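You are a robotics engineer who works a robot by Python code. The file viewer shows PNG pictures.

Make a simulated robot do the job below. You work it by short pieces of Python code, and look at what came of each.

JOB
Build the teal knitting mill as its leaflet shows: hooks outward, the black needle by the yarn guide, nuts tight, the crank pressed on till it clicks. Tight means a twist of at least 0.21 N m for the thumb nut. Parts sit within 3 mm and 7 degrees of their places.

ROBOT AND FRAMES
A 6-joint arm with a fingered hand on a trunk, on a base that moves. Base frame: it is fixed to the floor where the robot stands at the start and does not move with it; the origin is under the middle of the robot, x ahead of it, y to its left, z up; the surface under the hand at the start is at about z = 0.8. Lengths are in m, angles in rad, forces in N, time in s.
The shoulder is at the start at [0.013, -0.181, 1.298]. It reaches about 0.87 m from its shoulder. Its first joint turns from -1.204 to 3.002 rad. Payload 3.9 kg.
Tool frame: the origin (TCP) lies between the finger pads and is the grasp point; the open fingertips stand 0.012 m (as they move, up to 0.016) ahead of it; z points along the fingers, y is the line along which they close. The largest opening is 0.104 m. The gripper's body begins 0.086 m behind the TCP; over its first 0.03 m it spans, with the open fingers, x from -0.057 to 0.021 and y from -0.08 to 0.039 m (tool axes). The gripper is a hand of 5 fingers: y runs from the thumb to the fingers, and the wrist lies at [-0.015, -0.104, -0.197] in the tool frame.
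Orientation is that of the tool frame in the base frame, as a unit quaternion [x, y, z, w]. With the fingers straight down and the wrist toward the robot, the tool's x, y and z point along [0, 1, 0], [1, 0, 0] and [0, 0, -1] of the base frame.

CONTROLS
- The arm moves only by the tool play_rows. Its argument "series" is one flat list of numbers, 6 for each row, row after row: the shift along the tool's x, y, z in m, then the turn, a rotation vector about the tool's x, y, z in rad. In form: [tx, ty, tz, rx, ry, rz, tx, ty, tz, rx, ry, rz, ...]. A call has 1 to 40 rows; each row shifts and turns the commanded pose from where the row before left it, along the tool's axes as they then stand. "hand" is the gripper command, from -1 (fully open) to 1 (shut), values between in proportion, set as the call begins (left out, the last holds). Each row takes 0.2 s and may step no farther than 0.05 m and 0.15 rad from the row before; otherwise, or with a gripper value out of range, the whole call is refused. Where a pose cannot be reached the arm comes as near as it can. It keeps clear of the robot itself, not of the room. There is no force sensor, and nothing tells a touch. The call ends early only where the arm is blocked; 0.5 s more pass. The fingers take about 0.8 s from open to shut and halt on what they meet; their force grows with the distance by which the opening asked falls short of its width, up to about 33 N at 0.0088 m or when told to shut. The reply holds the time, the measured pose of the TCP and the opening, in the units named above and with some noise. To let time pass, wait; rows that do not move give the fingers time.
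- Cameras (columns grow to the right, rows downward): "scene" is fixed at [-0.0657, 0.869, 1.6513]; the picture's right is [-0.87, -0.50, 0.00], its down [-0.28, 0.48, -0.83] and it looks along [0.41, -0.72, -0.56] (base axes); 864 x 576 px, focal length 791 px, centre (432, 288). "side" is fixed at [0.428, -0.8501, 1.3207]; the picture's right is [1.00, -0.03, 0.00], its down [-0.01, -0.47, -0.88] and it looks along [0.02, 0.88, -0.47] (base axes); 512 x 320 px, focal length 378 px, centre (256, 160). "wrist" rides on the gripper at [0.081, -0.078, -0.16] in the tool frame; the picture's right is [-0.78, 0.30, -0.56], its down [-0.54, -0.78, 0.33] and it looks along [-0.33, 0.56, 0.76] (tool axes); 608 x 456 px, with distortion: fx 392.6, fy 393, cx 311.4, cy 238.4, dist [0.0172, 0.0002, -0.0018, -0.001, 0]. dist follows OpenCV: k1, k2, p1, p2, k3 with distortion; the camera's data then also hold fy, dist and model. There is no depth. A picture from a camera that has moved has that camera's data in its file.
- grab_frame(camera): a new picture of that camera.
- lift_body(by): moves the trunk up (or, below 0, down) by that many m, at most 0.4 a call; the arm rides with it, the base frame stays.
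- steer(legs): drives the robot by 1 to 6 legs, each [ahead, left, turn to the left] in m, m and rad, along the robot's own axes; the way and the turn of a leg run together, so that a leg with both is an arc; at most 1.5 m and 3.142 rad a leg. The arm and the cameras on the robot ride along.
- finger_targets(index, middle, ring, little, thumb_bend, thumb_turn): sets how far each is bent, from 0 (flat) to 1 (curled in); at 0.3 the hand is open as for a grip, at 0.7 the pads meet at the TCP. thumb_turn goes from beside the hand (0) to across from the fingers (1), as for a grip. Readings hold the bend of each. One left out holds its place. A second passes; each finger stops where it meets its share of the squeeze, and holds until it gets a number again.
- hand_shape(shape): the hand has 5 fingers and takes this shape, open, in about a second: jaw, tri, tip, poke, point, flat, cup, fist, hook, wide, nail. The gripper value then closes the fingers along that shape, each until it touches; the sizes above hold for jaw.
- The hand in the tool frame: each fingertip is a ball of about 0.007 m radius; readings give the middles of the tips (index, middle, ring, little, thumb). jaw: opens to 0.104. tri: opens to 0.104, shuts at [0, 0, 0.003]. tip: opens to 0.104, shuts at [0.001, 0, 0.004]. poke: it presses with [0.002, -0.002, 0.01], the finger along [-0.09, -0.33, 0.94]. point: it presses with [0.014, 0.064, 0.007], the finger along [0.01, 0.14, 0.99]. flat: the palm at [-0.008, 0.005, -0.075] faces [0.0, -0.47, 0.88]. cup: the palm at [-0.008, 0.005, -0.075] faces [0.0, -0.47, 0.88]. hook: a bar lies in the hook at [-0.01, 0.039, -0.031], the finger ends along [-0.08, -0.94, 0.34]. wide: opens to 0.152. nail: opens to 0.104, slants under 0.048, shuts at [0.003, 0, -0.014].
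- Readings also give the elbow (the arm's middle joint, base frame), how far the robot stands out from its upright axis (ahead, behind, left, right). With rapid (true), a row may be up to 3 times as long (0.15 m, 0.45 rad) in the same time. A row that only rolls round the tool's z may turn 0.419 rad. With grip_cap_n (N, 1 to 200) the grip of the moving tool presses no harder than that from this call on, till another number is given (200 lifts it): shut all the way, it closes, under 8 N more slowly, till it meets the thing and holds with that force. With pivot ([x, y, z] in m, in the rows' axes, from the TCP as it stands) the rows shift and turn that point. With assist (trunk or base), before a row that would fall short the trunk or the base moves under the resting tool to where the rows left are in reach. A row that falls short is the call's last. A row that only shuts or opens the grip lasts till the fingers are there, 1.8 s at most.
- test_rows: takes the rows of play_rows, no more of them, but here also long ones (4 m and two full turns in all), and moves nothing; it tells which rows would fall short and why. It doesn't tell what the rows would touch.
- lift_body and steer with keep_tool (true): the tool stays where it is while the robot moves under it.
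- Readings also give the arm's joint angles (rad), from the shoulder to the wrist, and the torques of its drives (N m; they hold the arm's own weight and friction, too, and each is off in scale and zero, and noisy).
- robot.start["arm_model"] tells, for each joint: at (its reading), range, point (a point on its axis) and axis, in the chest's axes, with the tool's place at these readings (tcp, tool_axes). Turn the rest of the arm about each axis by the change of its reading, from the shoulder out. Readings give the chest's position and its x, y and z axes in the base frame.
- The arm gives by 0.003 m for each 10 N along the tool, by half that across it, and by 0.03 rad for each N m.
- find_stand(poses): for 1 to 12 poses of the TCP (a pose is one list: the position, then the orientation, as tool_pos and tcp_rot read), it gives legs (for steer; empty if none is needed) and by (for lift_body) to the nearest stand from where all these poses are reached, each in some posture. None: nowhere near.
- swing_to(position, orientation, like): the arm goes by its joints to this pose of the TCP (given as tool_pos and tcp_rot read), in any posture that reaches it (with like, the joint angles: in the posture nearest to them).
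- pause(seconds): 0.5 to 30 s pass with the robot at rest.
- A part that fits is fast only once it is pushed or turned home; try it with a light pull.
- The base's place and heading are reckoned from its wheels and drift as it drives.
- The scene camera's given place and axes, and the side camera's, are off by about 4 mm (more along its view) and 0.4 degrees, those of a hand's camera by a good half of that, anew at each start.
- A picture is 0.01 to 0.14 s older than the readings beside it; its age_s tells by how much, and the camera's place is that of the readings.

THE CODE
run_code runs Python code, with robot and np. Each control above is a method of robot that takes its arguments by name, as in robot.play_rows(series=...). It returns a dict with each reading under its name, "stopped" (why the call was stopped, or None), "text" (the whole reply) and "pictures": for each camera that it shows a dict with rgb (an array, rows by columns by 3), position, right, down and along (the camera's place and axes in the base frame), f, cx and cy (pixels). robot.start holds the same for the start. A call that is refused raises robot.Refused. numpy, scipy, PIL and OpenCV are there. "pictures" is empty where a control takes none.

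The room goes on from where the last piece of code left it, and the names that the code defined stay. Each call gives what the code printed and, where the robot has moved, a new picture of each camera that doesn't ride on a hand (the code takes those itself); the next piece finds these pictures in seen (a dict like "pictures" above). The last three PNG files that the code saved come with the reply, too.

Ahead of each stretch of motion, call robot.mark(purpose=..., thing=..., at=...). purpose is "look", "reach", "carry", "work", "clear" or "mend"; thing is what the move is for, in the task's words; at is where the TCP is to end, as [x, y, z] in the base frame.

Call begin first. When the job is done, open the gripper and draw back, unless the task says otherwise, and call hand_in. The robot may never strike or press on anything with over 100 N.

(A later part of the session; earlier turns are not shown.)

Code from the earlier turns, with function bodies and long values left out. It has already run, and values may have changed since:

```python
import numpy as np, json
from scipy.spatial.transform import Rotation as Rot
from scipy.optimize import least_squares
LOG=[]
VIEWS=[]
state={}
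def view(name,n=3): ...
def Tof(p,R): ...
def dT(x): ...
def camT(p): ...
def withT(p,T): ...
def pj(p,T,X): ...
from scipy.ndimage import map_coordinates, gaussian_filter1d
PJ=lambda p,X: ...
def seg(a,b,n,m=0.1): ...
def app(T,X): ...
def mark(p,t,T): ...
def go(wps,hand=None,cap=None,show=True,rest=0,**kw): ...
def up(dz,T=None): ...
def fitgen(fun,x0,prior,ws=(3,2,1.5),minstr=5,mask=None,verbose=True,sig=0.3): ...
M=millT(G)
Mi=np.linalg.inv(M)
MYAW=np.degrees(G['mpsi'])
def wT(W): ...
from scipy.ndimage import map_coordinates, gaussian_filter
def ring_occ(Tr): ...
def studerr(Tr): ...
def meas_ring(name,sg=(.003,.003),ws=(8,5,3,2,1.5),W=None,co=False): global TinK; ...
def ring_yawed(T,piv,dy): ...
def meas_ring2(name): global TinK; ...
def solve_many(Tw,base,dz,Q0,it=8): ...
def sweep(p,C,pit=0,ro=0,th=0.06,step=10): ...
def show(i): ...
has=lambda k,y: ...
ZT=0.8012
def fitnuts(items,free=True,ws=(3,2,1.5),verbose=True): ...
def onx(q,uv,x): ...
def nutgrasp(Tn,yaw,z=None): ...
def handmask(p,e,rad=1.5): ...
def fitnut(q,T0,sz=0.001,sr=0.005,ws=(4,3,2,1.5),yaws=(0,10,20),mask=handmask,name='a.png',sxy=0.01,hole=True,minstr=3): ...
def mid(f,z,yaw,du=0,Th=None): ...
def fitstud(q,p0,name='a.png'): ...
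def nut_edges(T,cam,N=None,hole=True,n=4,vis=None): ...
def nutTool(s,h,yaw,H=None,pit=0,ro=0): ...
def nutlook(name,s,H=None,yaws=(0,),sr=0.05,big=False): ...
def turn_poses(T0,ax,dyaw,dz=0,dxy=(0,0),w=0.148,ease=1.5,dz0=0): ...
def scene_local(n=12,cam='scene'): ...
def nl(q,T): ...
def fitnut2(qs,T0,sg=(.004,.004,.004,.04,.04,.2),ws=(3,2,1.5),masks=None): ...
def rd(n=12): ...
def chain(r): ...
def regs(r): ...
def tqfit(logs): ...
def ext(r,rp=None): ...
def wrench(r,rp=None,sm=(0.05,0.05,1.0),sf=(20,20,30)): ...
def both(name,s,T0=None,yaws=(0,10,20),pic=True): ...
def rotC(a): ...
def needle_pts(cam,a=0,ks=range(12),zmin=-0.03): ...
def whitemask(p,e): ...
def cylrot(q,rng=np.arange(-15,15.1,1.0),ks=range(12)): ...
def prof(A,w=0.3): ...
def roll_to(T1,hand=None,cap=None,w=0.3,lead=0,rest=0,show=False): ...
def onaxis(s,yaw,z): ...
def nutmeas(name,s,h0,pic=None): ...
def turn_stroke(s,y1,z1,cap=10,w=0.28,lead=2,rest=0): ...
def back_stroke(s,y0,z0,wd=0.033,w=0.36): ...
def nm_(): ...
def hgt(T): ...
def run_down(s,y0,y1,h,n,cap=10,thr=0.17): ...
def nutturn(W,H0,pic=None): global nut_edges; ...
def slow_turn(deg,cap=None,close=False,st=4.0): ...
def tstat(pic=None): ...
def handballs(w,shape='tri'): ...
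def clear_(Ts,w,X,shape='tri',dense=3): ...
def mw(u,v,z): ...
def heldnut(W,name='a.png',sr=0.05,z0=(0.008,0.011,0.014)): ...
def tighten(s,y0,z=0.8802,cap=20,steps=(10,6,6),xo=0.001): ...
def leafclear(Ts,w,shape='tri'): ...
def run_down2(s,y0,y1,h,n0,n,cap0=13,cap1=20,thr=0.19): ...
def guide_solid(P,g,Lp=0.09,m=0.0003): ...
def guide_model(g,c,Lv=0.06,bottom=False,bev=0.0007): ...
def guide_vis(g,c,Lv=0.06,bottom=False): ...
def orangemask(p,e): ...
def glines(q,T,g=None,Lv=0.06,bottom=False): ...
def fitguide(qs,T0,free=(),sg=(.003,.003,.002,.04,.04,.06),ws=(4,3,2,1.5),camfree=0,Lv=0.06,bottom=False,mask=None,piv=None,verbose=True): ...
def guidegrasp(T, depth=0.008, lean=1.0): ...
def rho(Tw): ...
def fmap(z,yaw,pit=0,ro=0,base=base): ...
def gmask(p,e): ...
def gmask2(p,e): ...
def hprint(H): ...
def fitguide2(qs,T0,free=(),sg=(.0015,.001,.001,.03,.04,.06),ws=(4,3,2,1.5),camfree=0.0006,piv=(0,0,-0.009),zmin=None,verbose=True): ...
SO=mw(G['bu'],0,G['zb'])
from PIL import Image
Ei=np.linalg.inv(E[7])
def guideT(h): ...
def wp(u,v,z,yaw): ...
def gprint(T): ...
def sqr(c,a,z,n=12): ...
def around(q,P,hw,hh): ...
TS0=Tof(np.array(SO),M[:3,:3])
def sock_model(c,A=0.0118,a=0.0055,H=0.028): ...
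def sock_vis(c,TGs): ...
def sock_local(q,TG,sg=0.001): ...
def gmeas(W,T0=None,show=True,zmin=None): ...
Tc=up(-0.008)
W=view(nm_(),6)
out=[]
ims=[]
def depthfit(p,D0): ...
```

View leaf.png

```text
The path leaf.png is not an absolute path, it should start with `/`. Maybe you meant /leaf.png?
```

```python
import os
print(os.getcwd())
# leaflet plane: bottom edge u=0.245, leaning 30 deg
def leafP(v,s): return np.stack([0.245+s*0.5+0*v,v+0*s,0.8015+s*0.866+0*v],-1)
cands=[]
for p in VIEWS:
    try:
        q=withT(p,wT(p));P=app(M,leafP(np.array([0.07,-0.02,-0.12,-0.22]),np.array([0.04]*4)));uv=PJ(q,P);d=(P-q['position'])@q['along']
        okk=(d>0)&(uv[:,0]>20)&(uv[:,0]<588)&(uv[:,1]>20)&(uv[:,1]<436)&handmask(q,uv)
        if okk.any():cands.append((p['name'],okk.astype(int).tolist(),d.round(2).tolist()))
    except Exception as e:pass
for c in cands:print(c)
```

```text
/workdir/runs/start0
('w1b', [1, 1, 0, 1], [0.52, 0.53, 0.55, 0.57])
('w2', [1, 1, 1, 0], [0.48, 0.46, 0.45, 0.43])
('w2b', [1, 1, 1, 1], [0.48, 0.46, 0.45, 0.43])
('w3', [0, 1, 1, 1], [0.37, 0.35, 0.33, 0.31])
('w3b', [0, 1, 1, 1], [0.37, 0.35, 0.33, 0.31])
('w3c', [0, 1, 1, 1], [0.37, 0.35, 0.33, 0.31])
('w4', [0, 0, 1, 1], [0.32, 0.31, 0.3, 0.29])
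('w5', [0, 0, 1, 1], [0.37, 0.36, 0.35, 0.33])
('w6', [1, 1, 1, 1], [0.46, 0.46, 0.47, 0.47])
('w11', [1, 0, 0, 0], [0.33, 0.26, 0.18, 0.1])
('wp0', [1, 0, 0, 0], [0.33, 0.26, 0.18, 0.1])
('wp1', [1, 0, 0, 0], [0.33, 0.26, 0.18, 0.1])
('wp2', [1, 0, 0, 0], [0.33, 0.26, 0.18, 0.1])
('wp3', [1, 0, 0, 0], [0.33, 0.26, 0.18, 0.1])
('w19', [1, 0, 0, 0], [0.44, 0.36, 0.28, 0.2])
('w20', [1, 1, 0, 0], [0.41, 0.34, 0.26, 0.17])
('w21', [1, 1, 0, 0], [0.41, 0.34, 0.25, 0.17])
('w22', [0, 1, 1, 1], [0.32, 0.35, 0.38, 0.4])
('w27', [1, 0, 0, 0], [0.43, 0.37, 0.31, 0.25])
('w28', [1, 0, 0, 0], [0.42, 0.36, 0.3, 0.24])
('w29', [1, 0, 0, 0], [0.41, 0.35, 0.29, 0.23])
('w30', [1, 0, 0, 0], [0.39, 0.34, 0.28, 0.22])
('w31', [1, 0, 0, 0], [0.39, 0.34, 0.28, 0.22])
('w34', [1, 1, 0, 0], [0.48, 0.44, 0.41, 0.37])
('w35', [1, 1, 0, 0], [0.46, 0.43, 0.4, 0.36])
('w36', [1, 1, 0, 0], [0.45, 0.42, 0.38, 0.35])
('w39', [1, 1, 1, 1], [0.47, 0.47, 0.47, 0.47])
('w40', [1, 1, 1, 1], [0.46, 0.46, 0.46, 0.46])
('w41', [1, 1, 1, 1], [0.45, 0.45, 0.45, 0.45])
('w44', [1, 1, 1, 0], [0.42, 0.45, 0.49, 0.52])
('w45', [1, 1, 1, 0], [0.41, 0.45, 0.48, 0.52])
('w46', [1, 1, 1, 1], [0.4, 0.43, 0.47, 0.51])
('w49', [1, 1, 1, 1], [0.34, 0.39, 0.45, 0.51])
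('w50', [1, 1, 1, 1], [0.32, 0.37, 0.43, 0.5])
('w51', [0, 1, 1, 1], [0.29, 0.34, 0.4, 0.46])
('w52', [0, 1, 1, 1], [0.28, 0.34, 0.39, 0.45])
('w53', [0, 0, 1, 1], [0.27, 0.33, 0.38, 0.44])
('w56', [0, 1, 1, 1], [0.24, 0.3, 0.37, 0.44])
('w57', [0, 1, 1, 1], [0.23, 0.29, 0.35, 0.42])
('w58', [0, 1, 1, 1], [0.21, 0.27, 0.34, 0.41])
('w66', [1, 1, 1, 0], [0.56, 0.51, 0.46, 0.4])
('w67', [1, 1, 1, 0], [0.55, 0.5, 0.44, 0.39])
('w72', [1, 0, 1, 0], [0.58, 0.53, 0.47, 0.41])
('w73', [1, 1, 1, 0], [0.57, 0.52, 0.46, 0.4])
('w74', [0, 0, 1, 1], [0.25, 0.32, 0.39, 0.47])
('w75', [0, 0, 1, 1], [0.25, 0.32, 0.39, 0.47])
('w76', [0, 0, 1, 1], [0.24, 0.31, 0.39, 0.47])
('w77', [0, 0, 1, 1], [0.23, 0.3, 0.38, 0.46])
('w78', [1, 0, 1, 1], [0.6, 0.55, 0.5, 0.44])
('w79', [1, 0, 1, 1], [0.59, 0.54, 0.48, 0.43])
('w80', [0, 1, 1, 1], [0.35, 0.4, 0.45, 0.51])
('w81', [0, 1, 1, 1], [0.35, 0.4, 0.45, 0.51])
('w82', [0, 1, 1, 1], [0.35, 0.39, 0.45, 0.5])
('w83', [0, 1, 1, 1], [0.33, 0.38, 0.44, 0.49])
('w84', [1, 1, 1, 1], [0.61, 0.56, 0.5, 0.44])
('w85', [1, 1, 1, 1], [0.59, 0.54, 0.49, 0.43])
('w86', [1, 1, 1, 1], [0.44, 0.44, 0.45, 0.46])
('w87', [1, 1, 1, 1], [0.43, 0.44, 0.45, 0.46])
('w88', [1, 1, 1, 1], [0.42, 0.43, 0.44, 0.46])
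('w89', [1, 1, 1, 1], [0.4, 0.42, 0.43, 0.44])
('w90', [1, 1, 1, 1], [0.64, 0.58, 0.53, 0.47])
('w91', [1, 1, 1, 1], [0.62, 0.57, 0.51, 0.46])
('w92', [1, 1, 1, 0], [0.45, 0.42, 0.39, 0.36])
('w93', [1, 1, 1, 0], [0.45, 0.42, 0.39, 0.37])
('w94', [1, 1, 1, 0], [0.44, 0.42, 0.39, 0.36])
('w95', [1, 0, 1, 0], [0.43, 0.4, 0.38, 0.35])
('w96', [1, 1, 0, 0], [0.37, 0.32, 0.27, 0.22])
('w103', [0, 0, 0, 1], [0.33, 0.31, 0.29, 0.27])
('w104', [0, 0, 0, 1], [0.31, 0.29, 0.27, 0.25])
('w105', [0, 0, 0, 1], [0.3, 0.29, 0.27, 0.26])
('w106', [1, 1, 0, 0], [0.4, 0.38, 0.36, 0.35])
('w107', [1, 1, 1, 0], [0.37, 0.36, 0.34, 0.33])
('w108', [1, 1, 1, 0], [0.37, 0.36, 0.36, 0.35])
('w109', [1, 1, 1, 0], [0.36, 0.36, 0.35, 0.35])
('w110', [1, 1, 1, 0], [0.36, 0.35, 0.35, 0.34])
('w111', [1, 1, 1, 0], [0.35, 0.35, 0.34, 0.33])
('w112', [1, 1, 1, 0], [0.4, 0.39, 0.38, 0.38])
('w113', [1, 1, 1, 0], [0.4, 0.39, 0.39, 0.38])
('w121', [1, 1, 1, 0], [0.44, 0.44, 0.44, 0.45])
('w122', [1, 1, 1, 0], [0.44, 0.44, 0.44, 0.45])
('w123', [1, 1, 1, 0], [0.43, 0.44, 0.44, 0.44])
('w124', [1, 1, 1, 0], [0.43, 0.43, 0.44, 0.44])
('w127', [1, 1, 1, 1], [0.41, 0.44, 0.47, 0.49])
('w129', [1, 1, 1, 1], [0.39, 0.43, 0.47, 0.51])
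('w134', [1, 1, 1, 1], [0.4, 0.43, 0.47, 0.51])
('w142', [1, 1, 1, 1], [0.4, 0.43, 0.47, 0.51])
('w149', [1, 1, 1, 1], [0.4, 0.43, 0.47, 0.51])
('w150', [0, 1, 1, 1], [0.38, 0.42, 0.47, 0.51])
('w151', [0, 1, 1, 1], [0.38, 0.42, 0.47, 0.51])
('w152', [1, 0, 0, 0], [0.37, 0.33, 0.28, 0.24])
('w153', [1, 1, 0, 0], [0.41, 0.39, 0.37, 0.35])
('w156', [1, 1, 1, 1], [0.43, 0.44, 0.46, 0.47])
('w157', [0, 1, 1, 1], [0.41, 0.42, 0.44, 0.45])
('w158', [0, 1, 1, 1], [0.4, 0.41, 0.43, 0.45])
('w159', [0, 1, 1, 1], [0.37, 0.4, 0.42, 0.45])
('w160', [0, 1, 1, 1], [0.38, 0.4, 0.42, 0.45])
('w161', [0, 1, 1, 1], [0.38, 0.4, 0.42, 0.45])
('w162', [0, 1, 1, 1], [0.38, 0.4, 0.42, 0.45])
('w163', [0, 1, 1, 1], [0.38, 0.4, 0.42, 0.45])
('w164', [0, 1, 1, 1], [0.38, 0.4, 0.42, 0.45])
('w165', [0, 1, 1, 1], [0.38, 0.4, 0.42, 0.45])
('w166', [0, 1, 1, 1], [0.38, 0.4, 0.42, 0.45])
('w167', [0, 1, 1, 1], [0.38, 0.4, 0.42, 0.45])
('w168', [0, 1, 1, 1], [0.38, 0.4, 0.42, 0.45])
('w169', [0, 1, 1, 1], [0.37, 0.4, 0.42, 0.45])
('w170', [0, 1, 1, 1], [0.38, 0.4, 0.42, 0.45])
('w171', [0, 1, 1, 1], [0.38, 0.4, 0.42, 0.45])
('w172', [0, 1, 1, 1], [0.38, 0.4, 0.42, 0.45])
('w173', [0, 1, 1, 1], [0.38, 0.4, 0.42, 0.45])
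('w174', [0, 1, 1, 1], [0.38, 0.4, 0.42, 0.45])
('w175', [0, 1, 1, 1], [0.38, 0.4, 0.42, 0.45])
('w177', [0, 0, 0, 1], [0.27, 0.32, 0.37, 0.42])
('w182', [0, 1, 0, 0], [0.33, 0.32, 0.31, 0.3])
('w183', [1, 0, 0, 0], [0.22, 0.17, 0.12, 0.07])
('w184', [1, 0, 0, 0], [0.23, 0.18, 0.13, 0.08])
('w205', [1, 1, 1, 0], [0.34, 0.33, 0.32, 0.31])
('w206', [1, 1, 1, 0], [0.34, 0.33, 0.32, 0.31])
('w207', [1, 1, 0, 1], [0.51, 0.48, 0.45, 0.41])
('w208', [1, 1, 1, 1], [0.64, 0.59, 0.54, 0.49])
('w209', [1, 1, 1, 1], [0.63, 0.58, 0.52, 0.47])
('w210', [1, 1, 1, 1], [0.63, 0.58, 0.52, 0.47])
('w211', [1, 1, 1, 1], [0.65, 0.6, 0.55, 0.49])
('w212', [1, 0, 0, 0], [0.44, 0.39, 0.33, 0.28])
('w213', [1, 0, 0, 0], [0.43, 0.38, 0.32, 0.26])
('w214', [1, 0, 0, 0], [0.42, 0.37, 0.32, 0.26])
('w215', [1, 0, 0, 0], [0.41, 0.36, 0.3, 0.25])
('w216', [1, 0, 0, 0], [0.41, 0.36, 0.3, 0.24])
at 703 s; pictures: none, as the robot has not moved
```

```python
VN={p['name']:p for p in VIEWS}
def rect(p,v0,v1,s0,s1,ppm):
    q=withT(p,wT(p));vv,ss=np.meshgrid(np.arange(v0,v1,-1/ppm),np.arange(s1,s0,-1/ppm));uv=PJ(q,app(M,leafP(vv.ravel(),ss.ravel())))
    im=np.stack([map_coordinates(p['rgb'][...,c].astype(float),[uv[:,1],uv[:,0]],order=3).reshape(vv.shape) for c in range(3)],-1)
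    return np.clip(im,0,255)
for n,fn in(('w205','a.png'),('w3b','b.png'),('w58','c.png')):
    im=rect(VN[n],0.14,-0.32,-0.01,0.22,3200);Image.fromarray((255*(im/255)**0.75).astype(np.uint8)).save(fn)
```

```text
at 703 s; pictures: a.png, b.png, c.png
```

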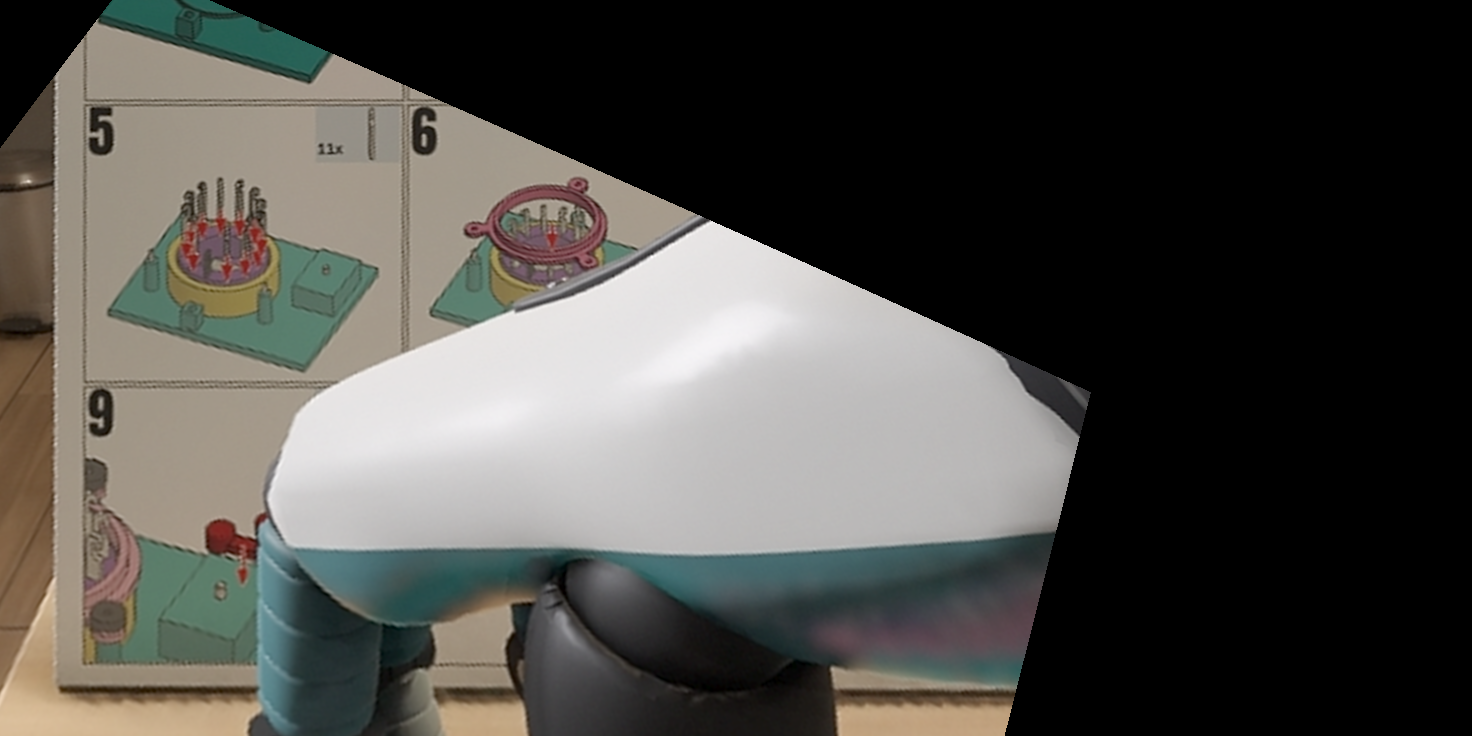

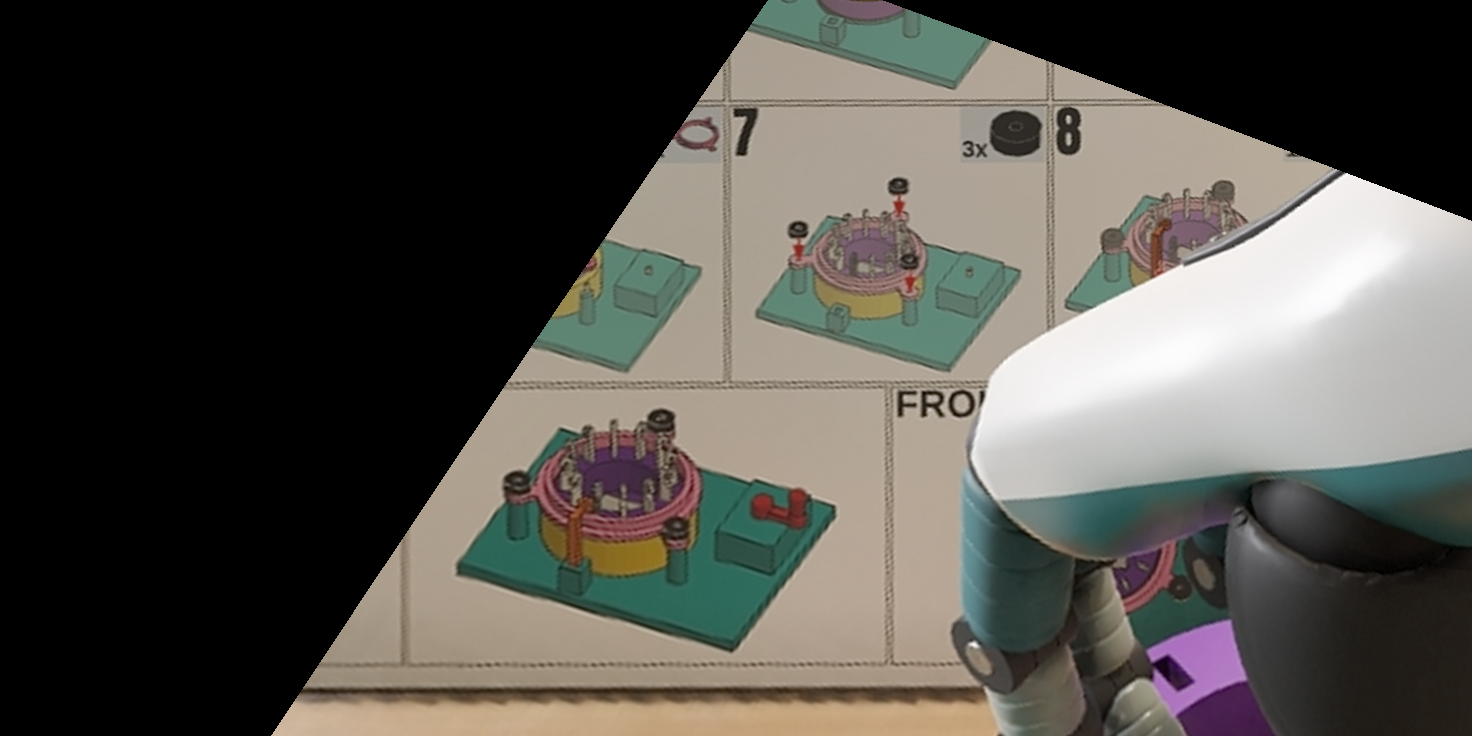

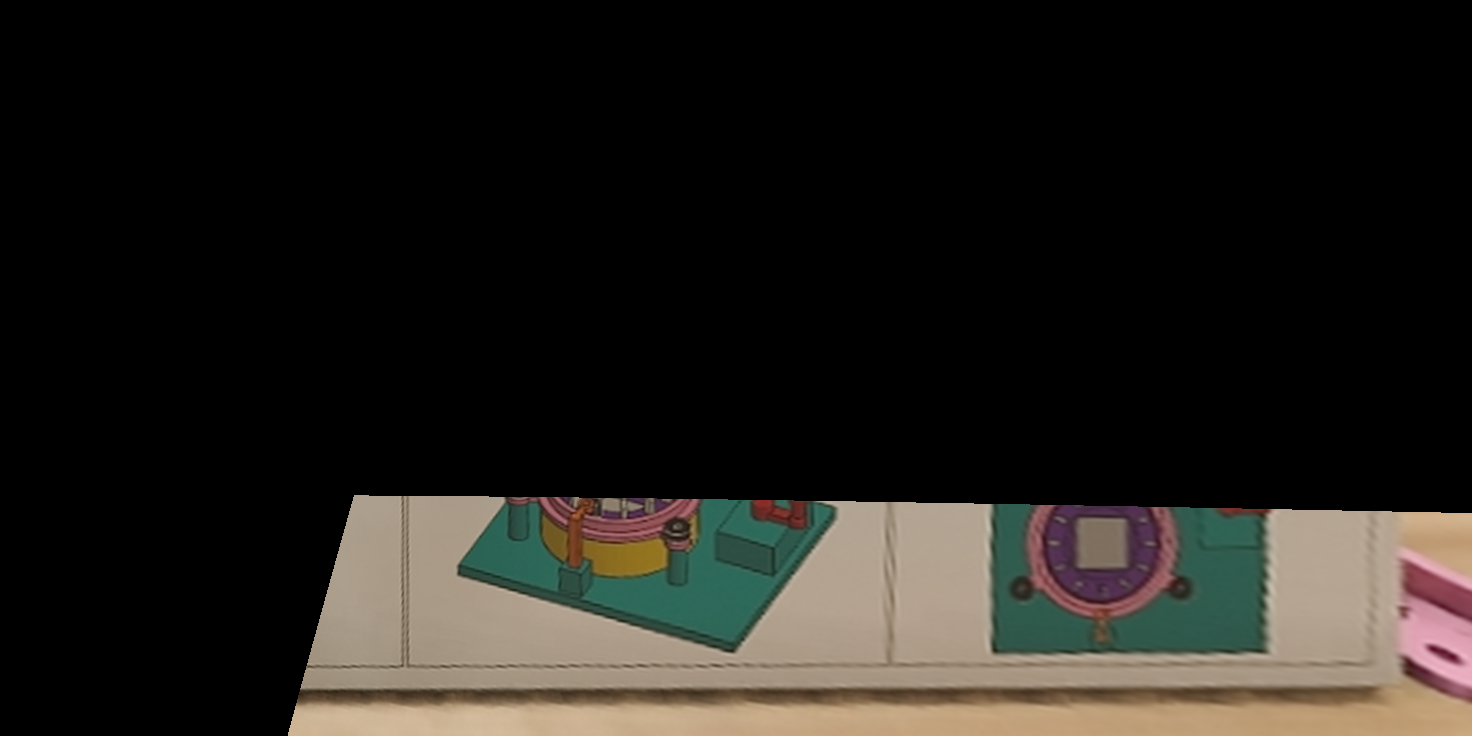

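```python
import cv2
def stack(names,v0,v1,s0,s1,ppm,ref):
    R0=rect(VN[ref],v0,v1,s0,s1,ppm);acc=0;n=0;used=[]
    g0=cv2.GaussianBlur(R0.mean(2).astype(np.float32),(0,0),2)
    for nme in names:
        R=rect(VN[nme],v0,v1,s0,s1,ppm);g=cv2.GaussianBlur(R.mean(2).astype(np.float32),(0,0),2)
        try:
            cc,Wm=cv2.findTransformECC(g0,g,np.eye(2,3,dtype=np.float32),cv2.MOTION_AFFINE,(3,60,1e-5),None,9)
        except Exception as e:continue
        if cc>0.95:
            acc=acc+cv2.warpAffine(R.astype(np.float32),Wm,R.shape[1::-1],flags=cv2.INTER_CUBIC+cv2.WARP_INVERSE_MAP,borderMode=cv2.BORDER_REPLICATE);n+=1;used.append(nme)
    print(used);return acc/n
A=stack(['w49','w50','w51','w52','w53','w56','w74','w75','w76','w77','w80','w81','w82','w83','w86','w87','w88','w89','w39','w40','w41','w46','w129','w134','w142','w149','w156','w157','w159','w160','w177','w6'],-0.145,-0.28,0.008,0.098,9000,'w88')
Image.fromarray((255*(np.clip(A,0,255)/255)**0.75).astype(np.uint8)).save('a.png')
B=stack(['w86','w87','w88','w89','w39','w40','w41','w46','w129','w134','w142','w149','w156','w6','w92','w93','w94','w106','w107','w108','w109','w110','w111','w112','w113','w121','w122','w123','w124','w153'],0.112,0.014,0.012,0.098,9000,'w110')
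Image.fromarray((255*(np.clip(B,0,255)/255)**0.75).astype(np.uint8)).save('b.png')
```

```text
['w86', 'w87', 'w88', 'w89']
['w108', 'w109', 'w110', 'w111']
at 703 s; pictures: a.png, b.png
```

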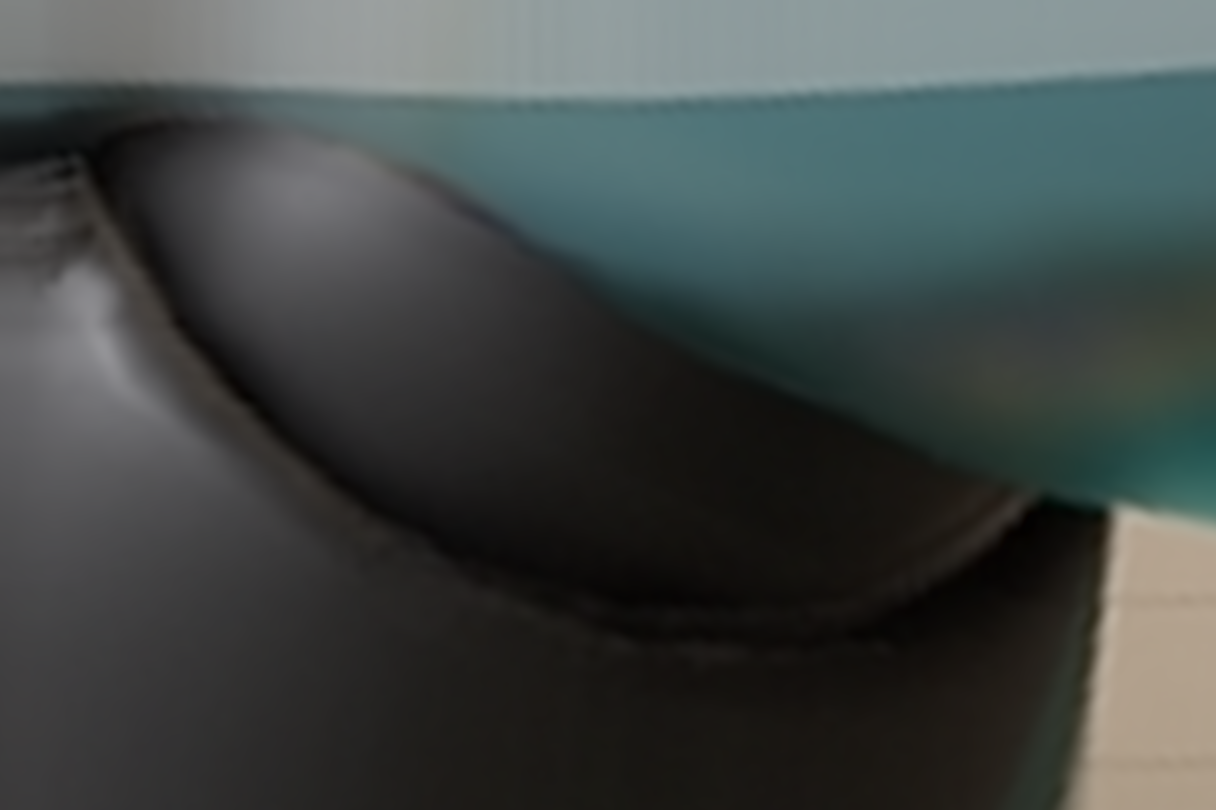

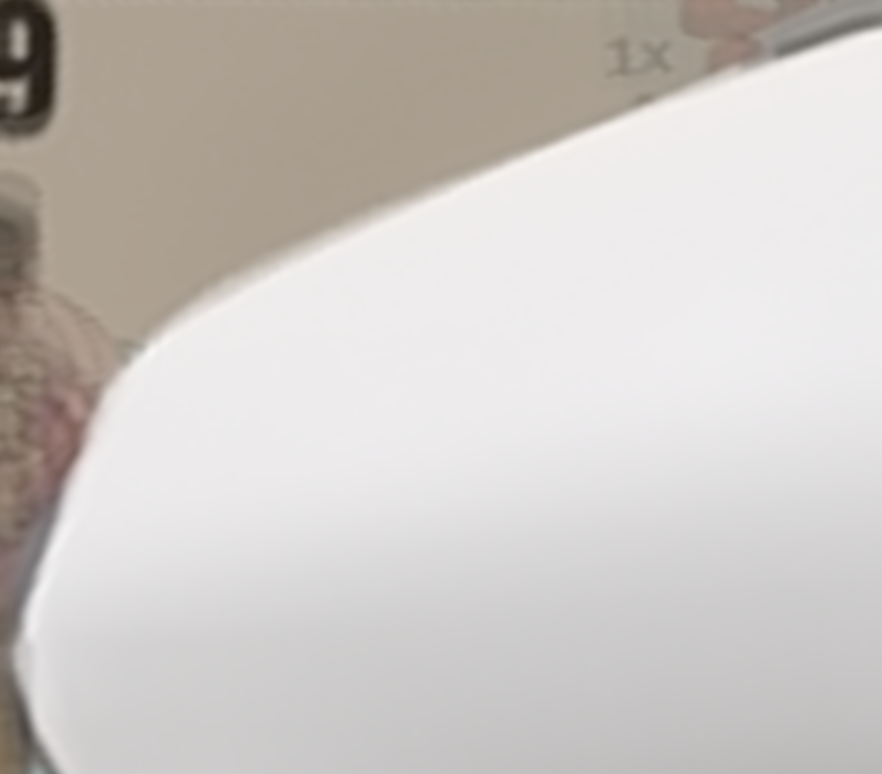

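```python
A=stack(['w49','w50','w51','w52','w53','w56','w74','w75','w76','w77','w80','w81','w82','w83','w39','w40','w41','w46','w129','w134','w142','w149','w156','w157','w159','w160','w177','w6','w150','w151'],-0.145,-0.28,0.008,0.098,9000,'w50')
Image.fromarray((255*(np.clip(A,0,255)/255)**0.75).astype(np.uint8)).save('a.png')
B=stack(['w86','w87','w88','w89','w39','w40','w41','w46','w129','w134','w142','w149','w156','w6','w92','w93','w94','w106','w107','w121','w122','w123','w124','w153','w207','w2b','w66','w67'],0.112,0.014,0.012,0.098,9000,'w88')
Image.fromarray((255*(np.clip(B,0,255)/255)**0.75).astype(np.uint8)).save('b.png')
```

```text
['w49', 'w50', 'w51', 'w52', 'w74', 'w75', 'w76', 'w77', 'w129', 'w134', 'w142', 'w149', 'w150', 'w151']
['w86', 'w87', 'w88', 'w89', 'w46', 'w6']
at 703 s; pictures: a.png, b.png
```

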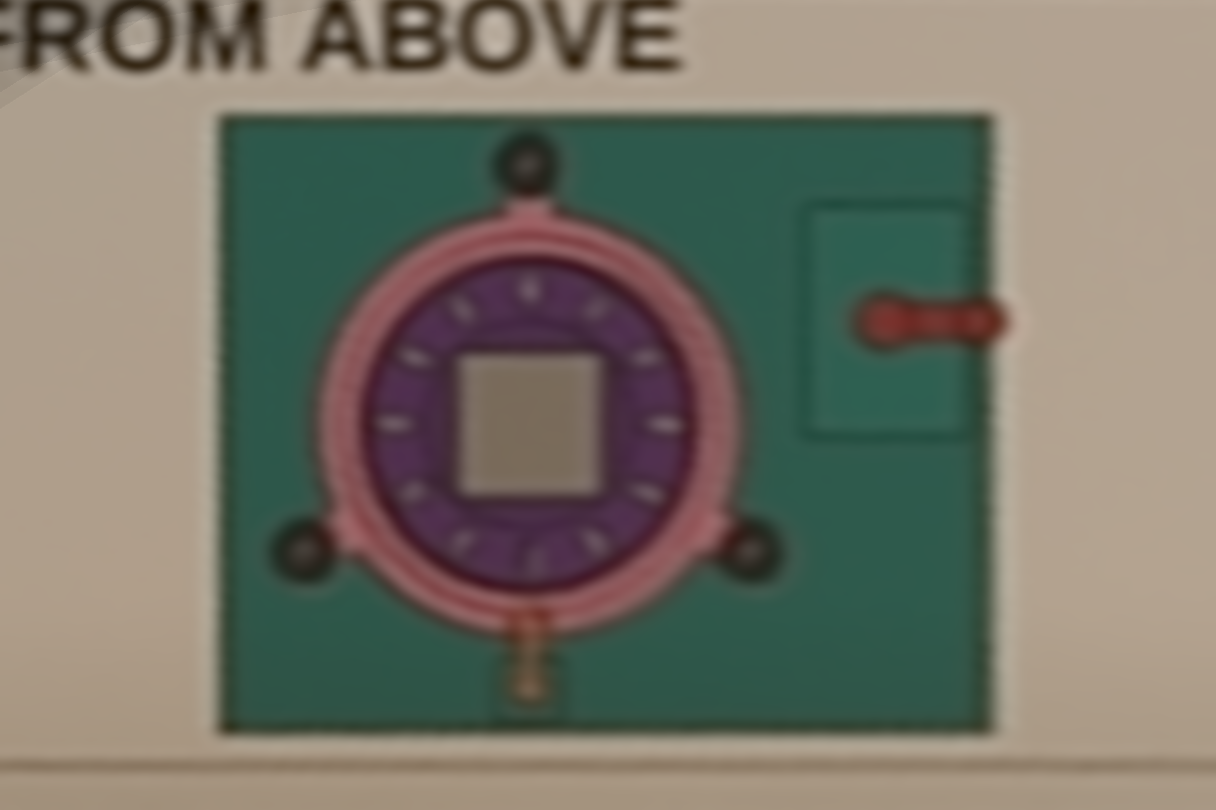

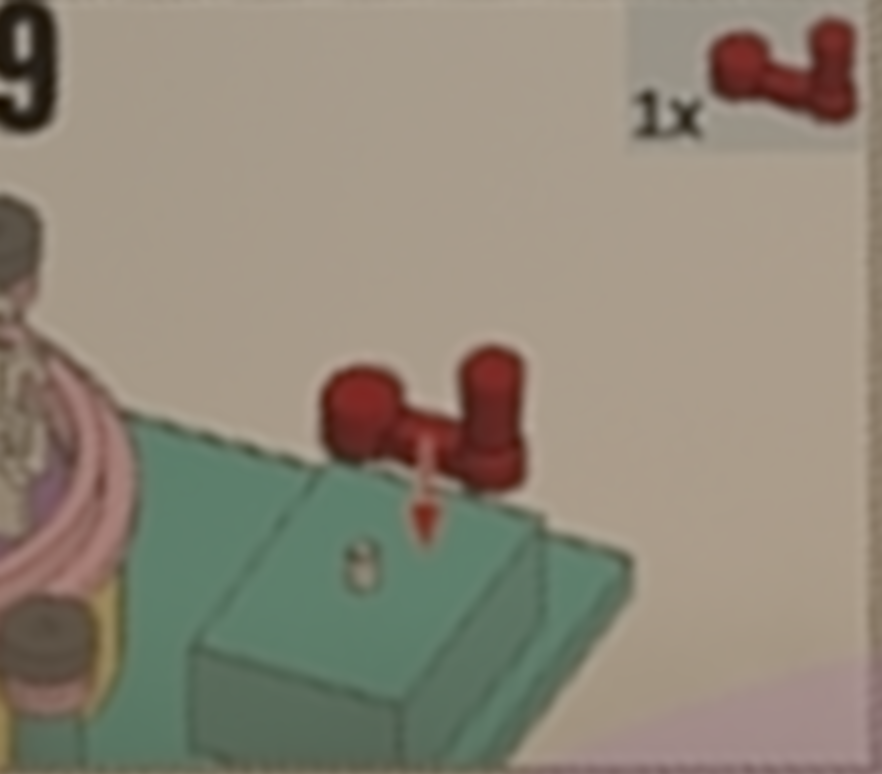

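```python
hub=mw(0.176,-0.1355,0.812);out=[]
for p in VIEWS:
    try:
        q=withT(p,wT(p));P=np.array([hub,mw(0.171,-0.173,0.83)]);uv=PJ(q,P);d=(P-q['position'])@q['along']
        if not((d>0)&(uv[:,0]>15)&(uv[:,0]<593)&(uv[:,1]>15)&(uv[:,1]<441)).all():continue
        im=p['rgb'].astype(float);c=[im[int(v)-2:int(v)+3,int(u)-2:int(u)+3].mean((0,1)) for u,v in uv]
        if all(k[0]>2.2*k[1] for k in c):
            dd=Mi[:3,:3]@(q['position']-hub);out.append((round(float(d[0]),3),p['name'],round(float(np.degrees(np.arctan2(dd[1],dd[0])))),round(float(np.degrees(np.arctan2(dd[2],np.hypot(*dd[:2]))))),uv.mean(0)))
    except Exception as e:pass
out.sort(key=lambda a:a[0]);print([a[:4] for a in out])
sel=[];
for a in out:
    if all(abs(a[2]-b[2])+abs(a[3]-b[3])>8 for b in sel):sel.append(a)
sel=sel[:12];print([a[:4] for a in sel]);ims=[]
for a in sel:
    u,v=a[4].astype(int);h=int(0.042*393/a[0]);im=np.asarray(Image.fromarray(VN[a[1]]['rgb'].astype(np.uint8)).crop((u-h,v-h,u+h,v+h)).resize((360,360),Image.BICUBIC)).astype(float);ims.append((255*(im/255)**0.7).astype(np.uint8))
while len(ims)<12:ims.append(ims[0]*0)
Image.fromarray(np.concatenate([np.concatenate(ims[i*4:i*4+4],1) for i in range(3)],0)).save('a.png')
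```

```text
[(0.251, 'w4', -138, 37), (0.288, 'w3', -142, 51), (0.288, 'w3b', -142, 51), (0.288, 'w3c', -142, 51), (0.296, 'w64', 99, 49), (0.311, 'w63', 99, 51), (0.32, 'w62', 100, 52), (0.323, 'w61', 101, 53), (0.328, 'w71', 129, 41), (0.333, 'w22', -179, 53), (0.341, 'w70', 129, 43), (0.343, 'w178', 148, 38), (0.348, 'w69', 129, 44), (0.362, 'w177', 151, 37), (0.371, 'w58', 110, 42), (0.378, 'w77', 133, 34), (0.385, 'w57', 110, 44), (0.389, 'w76', 133, 37), (0.394, 'w74', 133, 40), (0.394, 'w75', 133, 38), (0.397, 'w56', 110, 44), (0.398, 'w53', 117, 40), (0.407, 'w2', -145, 54), (0.407, 'w2b', -146, 54), (0.408, 'w52', 117, 42), (0.414, 'w51', 117, 43), (0.416, 'w82', 143, 37), (0.416, 'w125', 124, 30), (0.416, 'w126', 124, 30), (0.42, 'w80', 142, 38), (0.42, 'w81', 143, 37), (0.435, 'w50', 121, 39), (0.504, 'w210', -131, 25)]
[(0.251, 'w4', -138, 37), (0.288, 'w3', -142, 51), (0.296, 'w64', 99, 49), (0.328, 'w71', 129, 41), (0.333, 'w22', -179, 53), (0.343, 'w178', 148, 38), (0.371, 'w58', 110, 42), (0.378, 'w77', 133, 34), (0.398, 'w53', 117, 40), (0.416, 'w125', 124, 30), (0.504, 'w210', -131, 25)]
at 703 s; pictures: a.png
```

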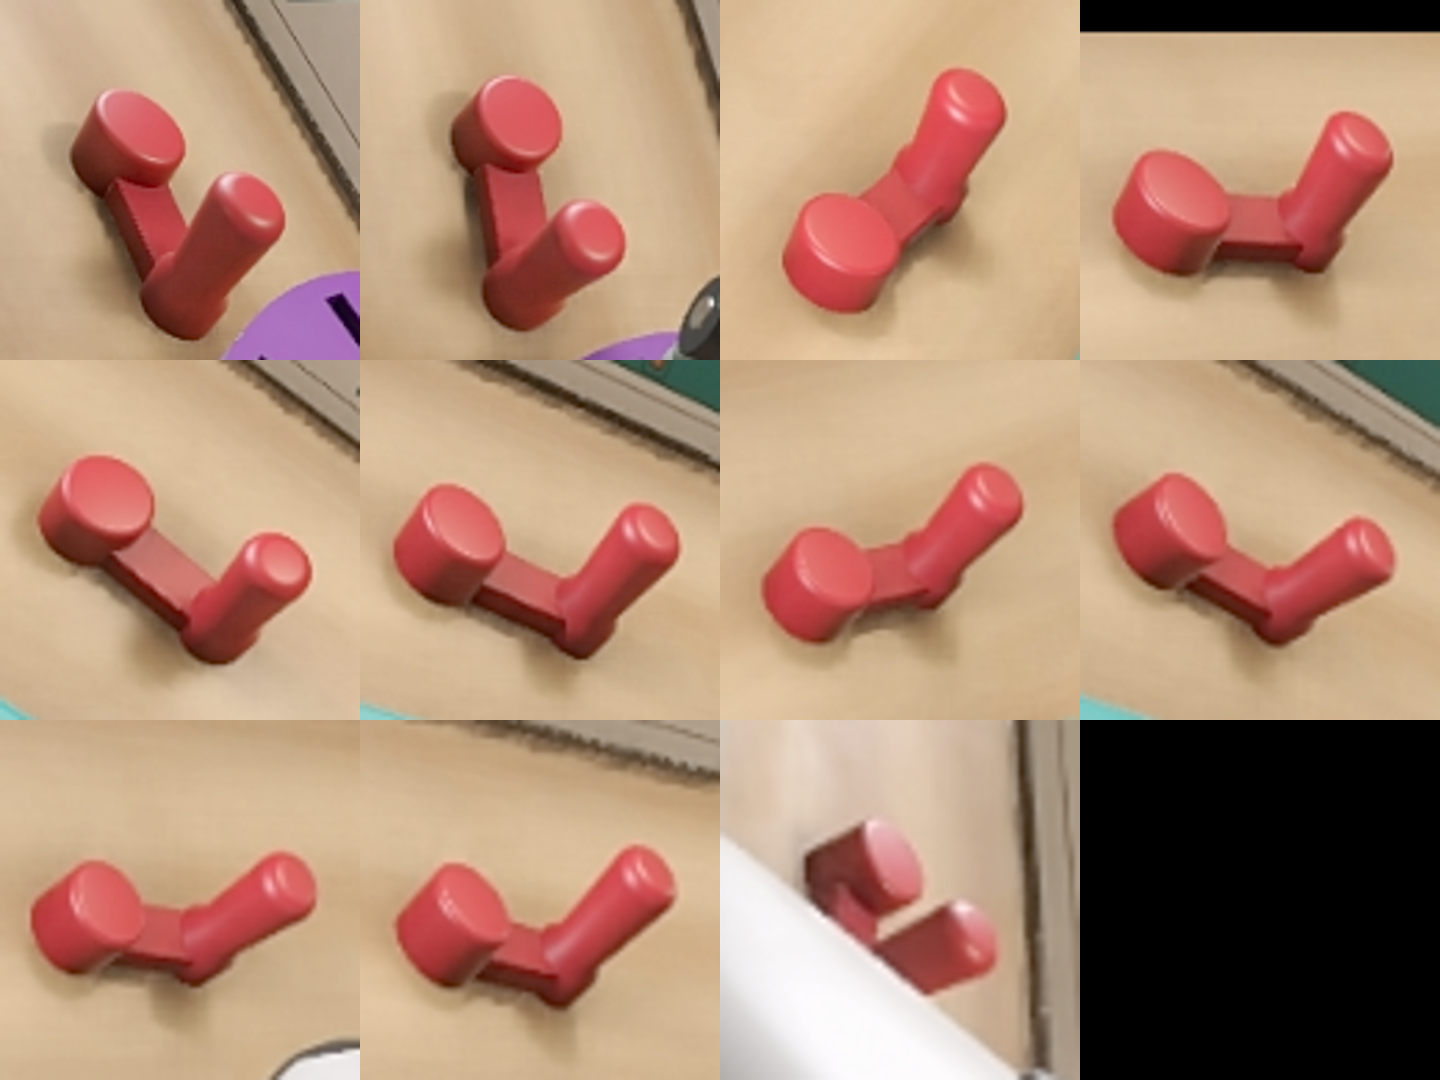

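```python
CK0=dict(rh=0.0105,hh=0.016,La=0.038,w=0.006,za0=0.001,za1=0.008,rb=0.009,zb0=0.0,zb1=0.008,rk=0.008,hk=0.036,bh=0.001,bk=0.0025)
_an=np.radians(np.arange(0,360,7.5));_C=np.c_[np.cos(_an),np.sin(_an)];_N=np.c_[np.cos(np.radians(np.arange(0,360,2.5))),np.sin(np.radians(np.arange(0,360,2.5)))]
def cylpts(x,r,z0,z1,b0,b1):
    pr=[(r-b0+b0*np.sin(a),z0+b0-b0*np.cos(a)) for a in(0,.52,1.05,1.571)]+[(r-b1+b1*np.cos(a),z1-b1+b1*np.sin(a)) for a in(0,.39,.785,1.18,1.571)]
    return np.concatenate([np.c_[_C*rr+[x,0],np.full(len(_C),z)] for rr,z in pr])
def crank_parts(g):
    return [cylpts(0,g['rh'],0,g['hh'],g['bh'],g['bh']),np.array([(x,y,z) for x in(0,g['La']) for y in(-g['w'],g['w']) for z in(g['za0'],g['za1'])]),
            cylpts(g['La'],g['rb'],g['zb0'],g['zb1'],0.001,0.001),cylpts(g['La'],g['rk'],g['zb1']-0.003,g['hk'],0.0003,g['bk'])]
def sdist(q,Tc,parts,P):
    d=[]
    for X in parts:
        uv=pj(q,Tc,X);h=(uv@_N.T).max(0);d.append((P@_N.T-h).max(1))
    return np.min(d,0)
def redness(p):
    im=p['rgb'].astype(float);return (im[...,0]-0.5*(im[...,1]+im[...,2]))/(im[...,0]+12)
def red_outline(q,T,g,margin=6,thr=0.5):
    uv=PJ(q,app(T,np.concatenate(crank_parts(g))));x0,y0=np.maximum(uv.min(0)-margin-3,0).astype(int);x1,y1=(uv.max(0)+margin+4).astype(int)
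    im=q['rgb'].astype(float)[y0:y1,x0:x1];k=4;big=cv2.resize(im,None,fx=k,fy=k,interpolation=cv2.INTER_CUBIC)
    rd=(big[...,0]-big[...,1])/(big[...,0]+10);m=(rd>thr*0.8).astype(np.uint8);cs=cv2.findContours(m,cv2.RETR_LIST,cv2.CHAIN_APPROX_NONE)[0];out=[];bg=[]
    for c in cs:
        if len(c)<40:continue
        c=c[:,0].astype(float);c=gaussian_filter1d(c,2.0,axis=0,mode='wrap')[::4];c=(c+0.5)/k-0.5+[x0,y0]
        t=np.gradient(c,axis=0);t/=np.linalg.norm(t,axis=1)[:,None]+1e-9;n=np.c_[-t[:,1],t[:,0]];s=np.arange(-2.5,2.51,0.125)
        Gp=c[:,None]+s[None,:,None]*n[:,None];pr=np.stack([map_coordinates(q['rgb'][...,ch].astype(float),[Gp[...,1],Gp[...,0]],order=1,mode='nearest') for ch in range(3)],-1)
        a,b=pr[:,:3].mean(1),pr[:,-3:].mean(1);dv=b-a;al=((pr-a[:,None])*dv[:,None]).sum(2)/((dv**2).sum(1)[:,None]+1e-6)
        sc=s[-1]-np.clip(al,0,1).sum(1)*0.125+0.0625;out.append(c+n*sc[:,None])
        ra=(a[:,0]-a[:,1])/(a[:,0]+10);rb=(b[:,0]-b[:,1])/(b[:,0]+10);bg.append(np.where((ra<rb)[:,None],a,b))
    if not out:return np.zeros((0,2)),np.zeros((0,3))
    return np.concatenate(out),np.concatenate(bg)
def fitcrank(qs,T0,g0,free=(),sg=(.004,.004,.0005,.003,.003,.1),camfree=None,gates=(6,3,1.2,0.8),piv=(0,0,0),mask=None,verbose=True,extra=None):
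    keys=list(free);nk=6+len(keys);pv=Tof(piv,np.eye(3));pvi=np.linalg.inv(pv);cf=camfree if camfree is not None else [1e-5]*len(qs)
    O=[red_outline(q,T0,g0) for q in qs];O=[o[0][mask(q,*o)] if mask else o[0] for q,o in zip(qs,O)]
    s=np.r_[sg,[0.002]*len(keys),np.repeat(cf,3),[0.3]*len(qs)]
    def par(x):
        g=dict(g0)
        for i,k in enumerate(keys):g[k]=g0[k]+x[6+i]
        return T0@pv@dT(x[:6])@pvi,g
    def res(x):
        T,g=par(x);parts=[app(T,X) for X in crank_parts(g)];o=[]
        for i,(q,P) in enumerate(zip(qs,O)):
            Tc=camT(q).copy();Tc[:3,3]+=x[nk+3*i:nk+3+3*i];o.append(sdist(q,Tc,parts,P)-x[nk+3*len(qs)+i] if len(P) else np.zeros(0))
        return o
    x=np.zeros(len(s))
    for gt in gates:
        K=[np.abs(r)<gt for r in res(x)];sig=max(0.25,gt/4)
        def rs(x):
            r=np.concatenate([r[k] for r,k in zip(res(x),K)])/sig;return np.r_[x/s,0.5*np.sign(r)*np.sqrt(np.log1p(r*r)),extra(par(x)[0]) if extra else []]
        so=least_squares(rs,x,x_scale=np.minimum(s,0.3),max_nfev=12);x=so.x
    R=res(x);state['cp']=[P[k] for P,k in zip(O,K)];state['cx']=x;state['cov']=np.linalg.pinv(so.jac.T@so.jac)
    if verbose:print('  crank fit',[(q['name'],int(k.sum()),len(k),round(float(np.median(np.abs(r[k]))),2) if k.any() else None) for q,r,k in zip(qs,R,K)],'bias',x[nk+3*len(qs):].round(2))
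    return par(x)
TC0=Tof(mw(0.176,-0.1355,ZT),Rot.from_euler('z',MYAW-97.6,degrees=True).as_matrix())
qs=[]
for n in ['w4','w3b','w64','w71','w22','w178','w58','w77','w125']:
    q=withT(VN[n],wT(VN[n]));q['name']=n;qs.append(q)
import time;t0=time.time()
TC,CK=fitcrank(qs,TC0,CK0,free=list(CK0),camfree=[0.0015]*len(qs));print(time.time()-t0)
print({k:round(v*1000,2) for k,v in CK.items()});print(app(Mi,TC[:3,3]),Rot.from_matrix(Mi[:3,:3]@TC[:3,:3]).as_euler('ZYX',degrees=True))
print((state['cx'][19:19+27].reshape(-1,3)*1000).round(1))
```

```text
crank fit [('w4', 220, 372, 0.09), ('w3b', 188, 263, 0.14), ('w64', 174, 198, 0.08), ('w71', 186, 201, 0.11), ('w22', 181, 186, 0.12), ('w178', 184, 190, 0.1), ('w58', 143, 154, 0.09), ('w77', 156, 162, 0.09), ('w125', 145, 146, 0.14)] bias [-0.12 -0.1   0.02  0.04  0.05 -0.02  0.03 -0.05 -0.03]
32.18750309944153
{'rh': np.float64(10.36), 'hh': np.float64(15.38), 'La': np.float64(37.91), 'w': np.float64(6.83), 'za0': np.float64(0.76), 'za1': np.float64(7.83), 'rb': np.float64(8.88), 'zb0': np.float64(-0.6), 'zb1': np.float64(8.91), 'rk': np.float64(7.61), 'hk': np.float64(37.03), 'bh': np.float64(-0.44), 'bk': np.float64(0.04)}
[ 0.17576697 -0.13550262  0.80103495] [-96.69163966   0.02452613  -0.08631874]
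[[-0.8 -0.2  0.7]
 [-0.8  0.7  0.6]
 [ 0.3 -0.1 -0. ]
 [ 0.1 -0.1  0.2]
 [-0.5 -0.4  0.6]
 [ 0.7  0.5 -0.7]
 [ 0.2 -0.1  0.1]
 [ 0.2 -0.2 -0. ]
 [ 0.8 -0.1 -0. ]]
at 703 s; pictures: none, as the robot has not moved
```

```python
def crank_outline(q,T,g):
    parts=[app(T,X) for X in crank_parts(g)];o=[]
    for X in parts:
        uv=PJ(q,X).astype(np.float32);h=cv2.convexHull(uv)[:,0];P=np.concatenate([np.linspace(a,b,max(2,int(np.linalg.norm(b-a)/1.5)+1))[:-1] for a,b in zip(h,np.roll(h,-1,0))]);o.append(P)
    P=np.concatenate(o);return P[sdist(q,camT(q),parts,P)>-0.1]
def tile(q,P,c,h,size=480,gamma=0.7,P2=None):
    u,v=np.round(c).astype(int);s=size/(2*h);im=np.asarray(Image.fromarray(np.clip(q['rgb'],0,255).astype(np.uint8)).crop((u-h,v-h,u+h,v+h)).resize((size,size),Image.BICUBIC)).astype(float);im=np.ascontiguousarray((255*(im/255)**gamma).astype(np.uint8))
    for PP,col in((P,(0,255,0)),(P2,(0,0,255))):
        if PP is not None:
            for x,y in PP:cv2.circle(im,(int((x-u+h+0.5)*s),int((y-v+h+0.5)*s)),1,col,-1)
    return im
ims=[]
for i in(0,2,3,4,5,8):
    q=qs[i];Tc=camT(q).copy();Tc[:3,3]+=state['cx'][19+3*i:22+3*i];q2=withT(q,Tc);P=crank_outline(q2,TC,CK);ims.append(tile(q2,P,(P.min(0)+P.max(0))/2,int(np.ptp(P,axis=0).max()/2+6),P2=state['cp'][i]))
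Image.fromarray(np.concatenate([np.concatenate(ims[i*3:i*3+3],1) for i in range(2)],0)).save('a.png')
```

```text
at 703 s; pictures: a.png
```

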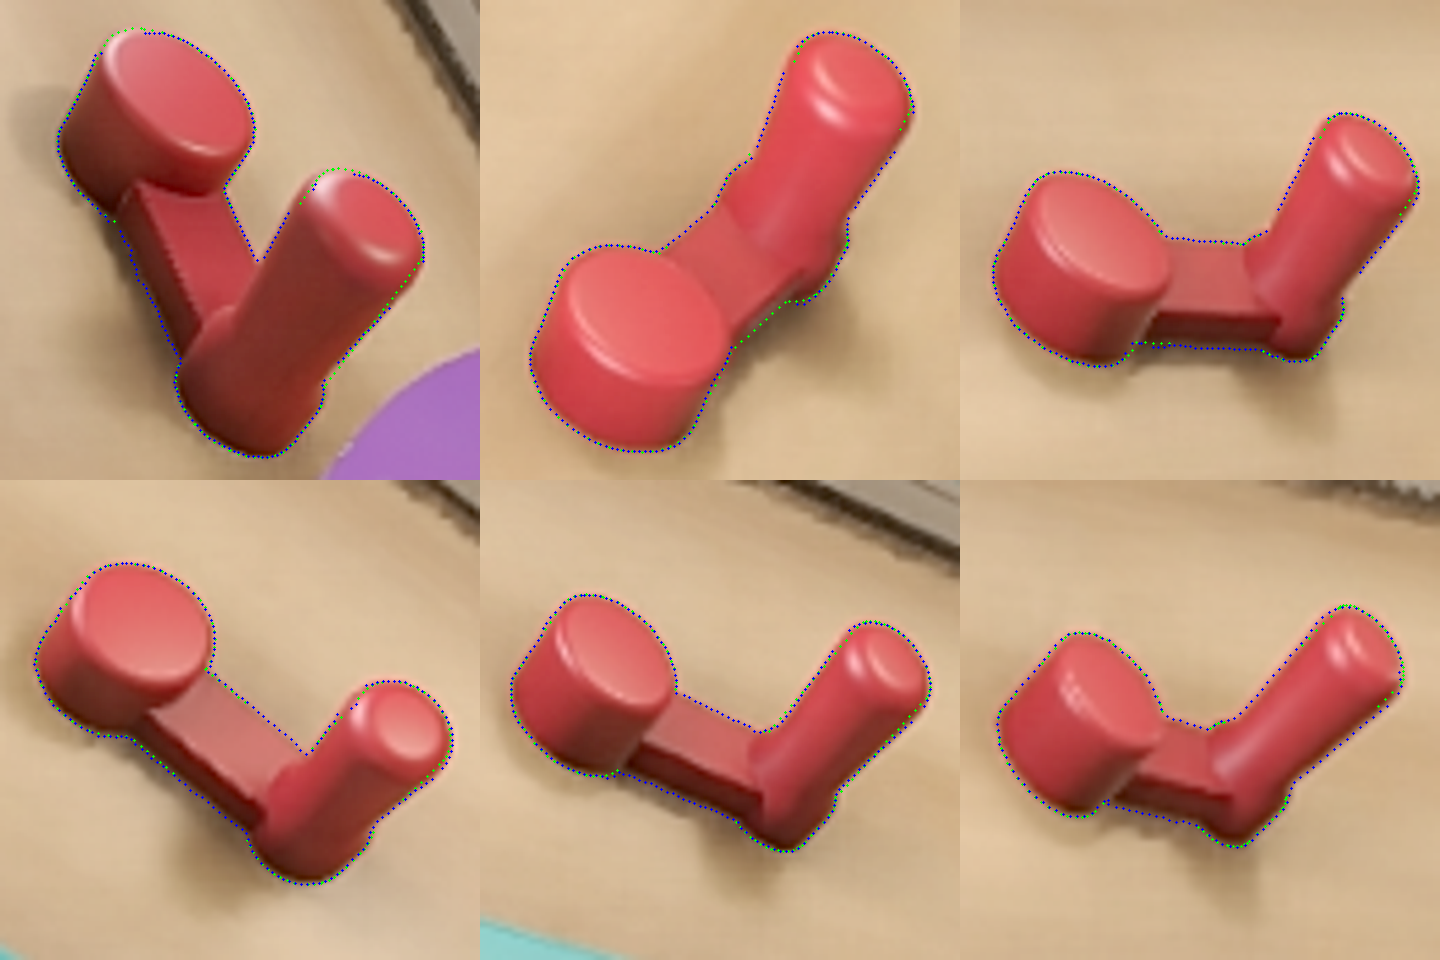

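```python
sh=mw(0.040,-0.138,0.856);out=[]
for p in VIEWS:
    try:
        q=withT(p,wT(p));P=np.array([sh,mw(0.040,-0.15,0.85),mw(0.052,-0.138,0.85),mw(0.028,-0.138,0.85)]);uv=PJ(q,P);d=(P-q['position'])@q['along']
        if not((d>0)&(uv[:,0]>10)&(uv[:,0]<598)&(uv[:,1]>10)&(uv[:,1]<446)).all() or not handmask(q,uv).all():continue
        im=p['rgb'].astype(float);c=[im[int(v)-1:int(v)+2,int(u)-1:int(u)+2].mean((0,1)) for u,v in uv[1:]]
        if sum(k[1]>1.5*k[0] and k[1]>90 for k in c)>=2:
            dd=Mi[:3,:3]@(q['position']-sh);out.append((round(float(d[0]),3),p['name'],round(float(np.degrees(np.arctan2(dd[1],dd[0])))),round(float(np.degrees(np.arctan2(dd[2],np.hypot(*dd[:2]))))),uv[0]))
    except Exception as e:pass
out.sort(key=lambda a:a[0]);sel=[]
for a in out:
    if all(abs(a[2]-b[2])+abs(a[3]-b[3])>10 for b in sel):sel.append(a)
sel=sel[:16];print([a[:4] for a in sel]);ims=[]
for a in sel:ims.append(tile(VN[a[1]],None,a[4],int(0.013*393/a[0]),320,0.8))
while len(ims)<16:ims.append(ims[0]*0)
Image.fromarray(np.concatenate([np.concatenate(ims[i*4:i*4+4],1) for i in range(4)],0)).save('a.png')
```

```text
[(0.21, 'w22', -179, 72), (0.218, 'w176', 99, 53), (0.238, 'w181', 106, 49), (0.261, 'w180', 120, 45), (0.278, 'w168', 146, 41), (0.288, 'w2', -116, 63), (0.3, 'w207', -151, 54), (0.306, 'w71', 102, 41), (0.316, 'w77', 110, 35), (0.318, 'w64', 66, 41), (0.344, 'w58', 82, 38), (0.366, 'w125', 104, 28)]
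at 703 s; pictures: a.png
```

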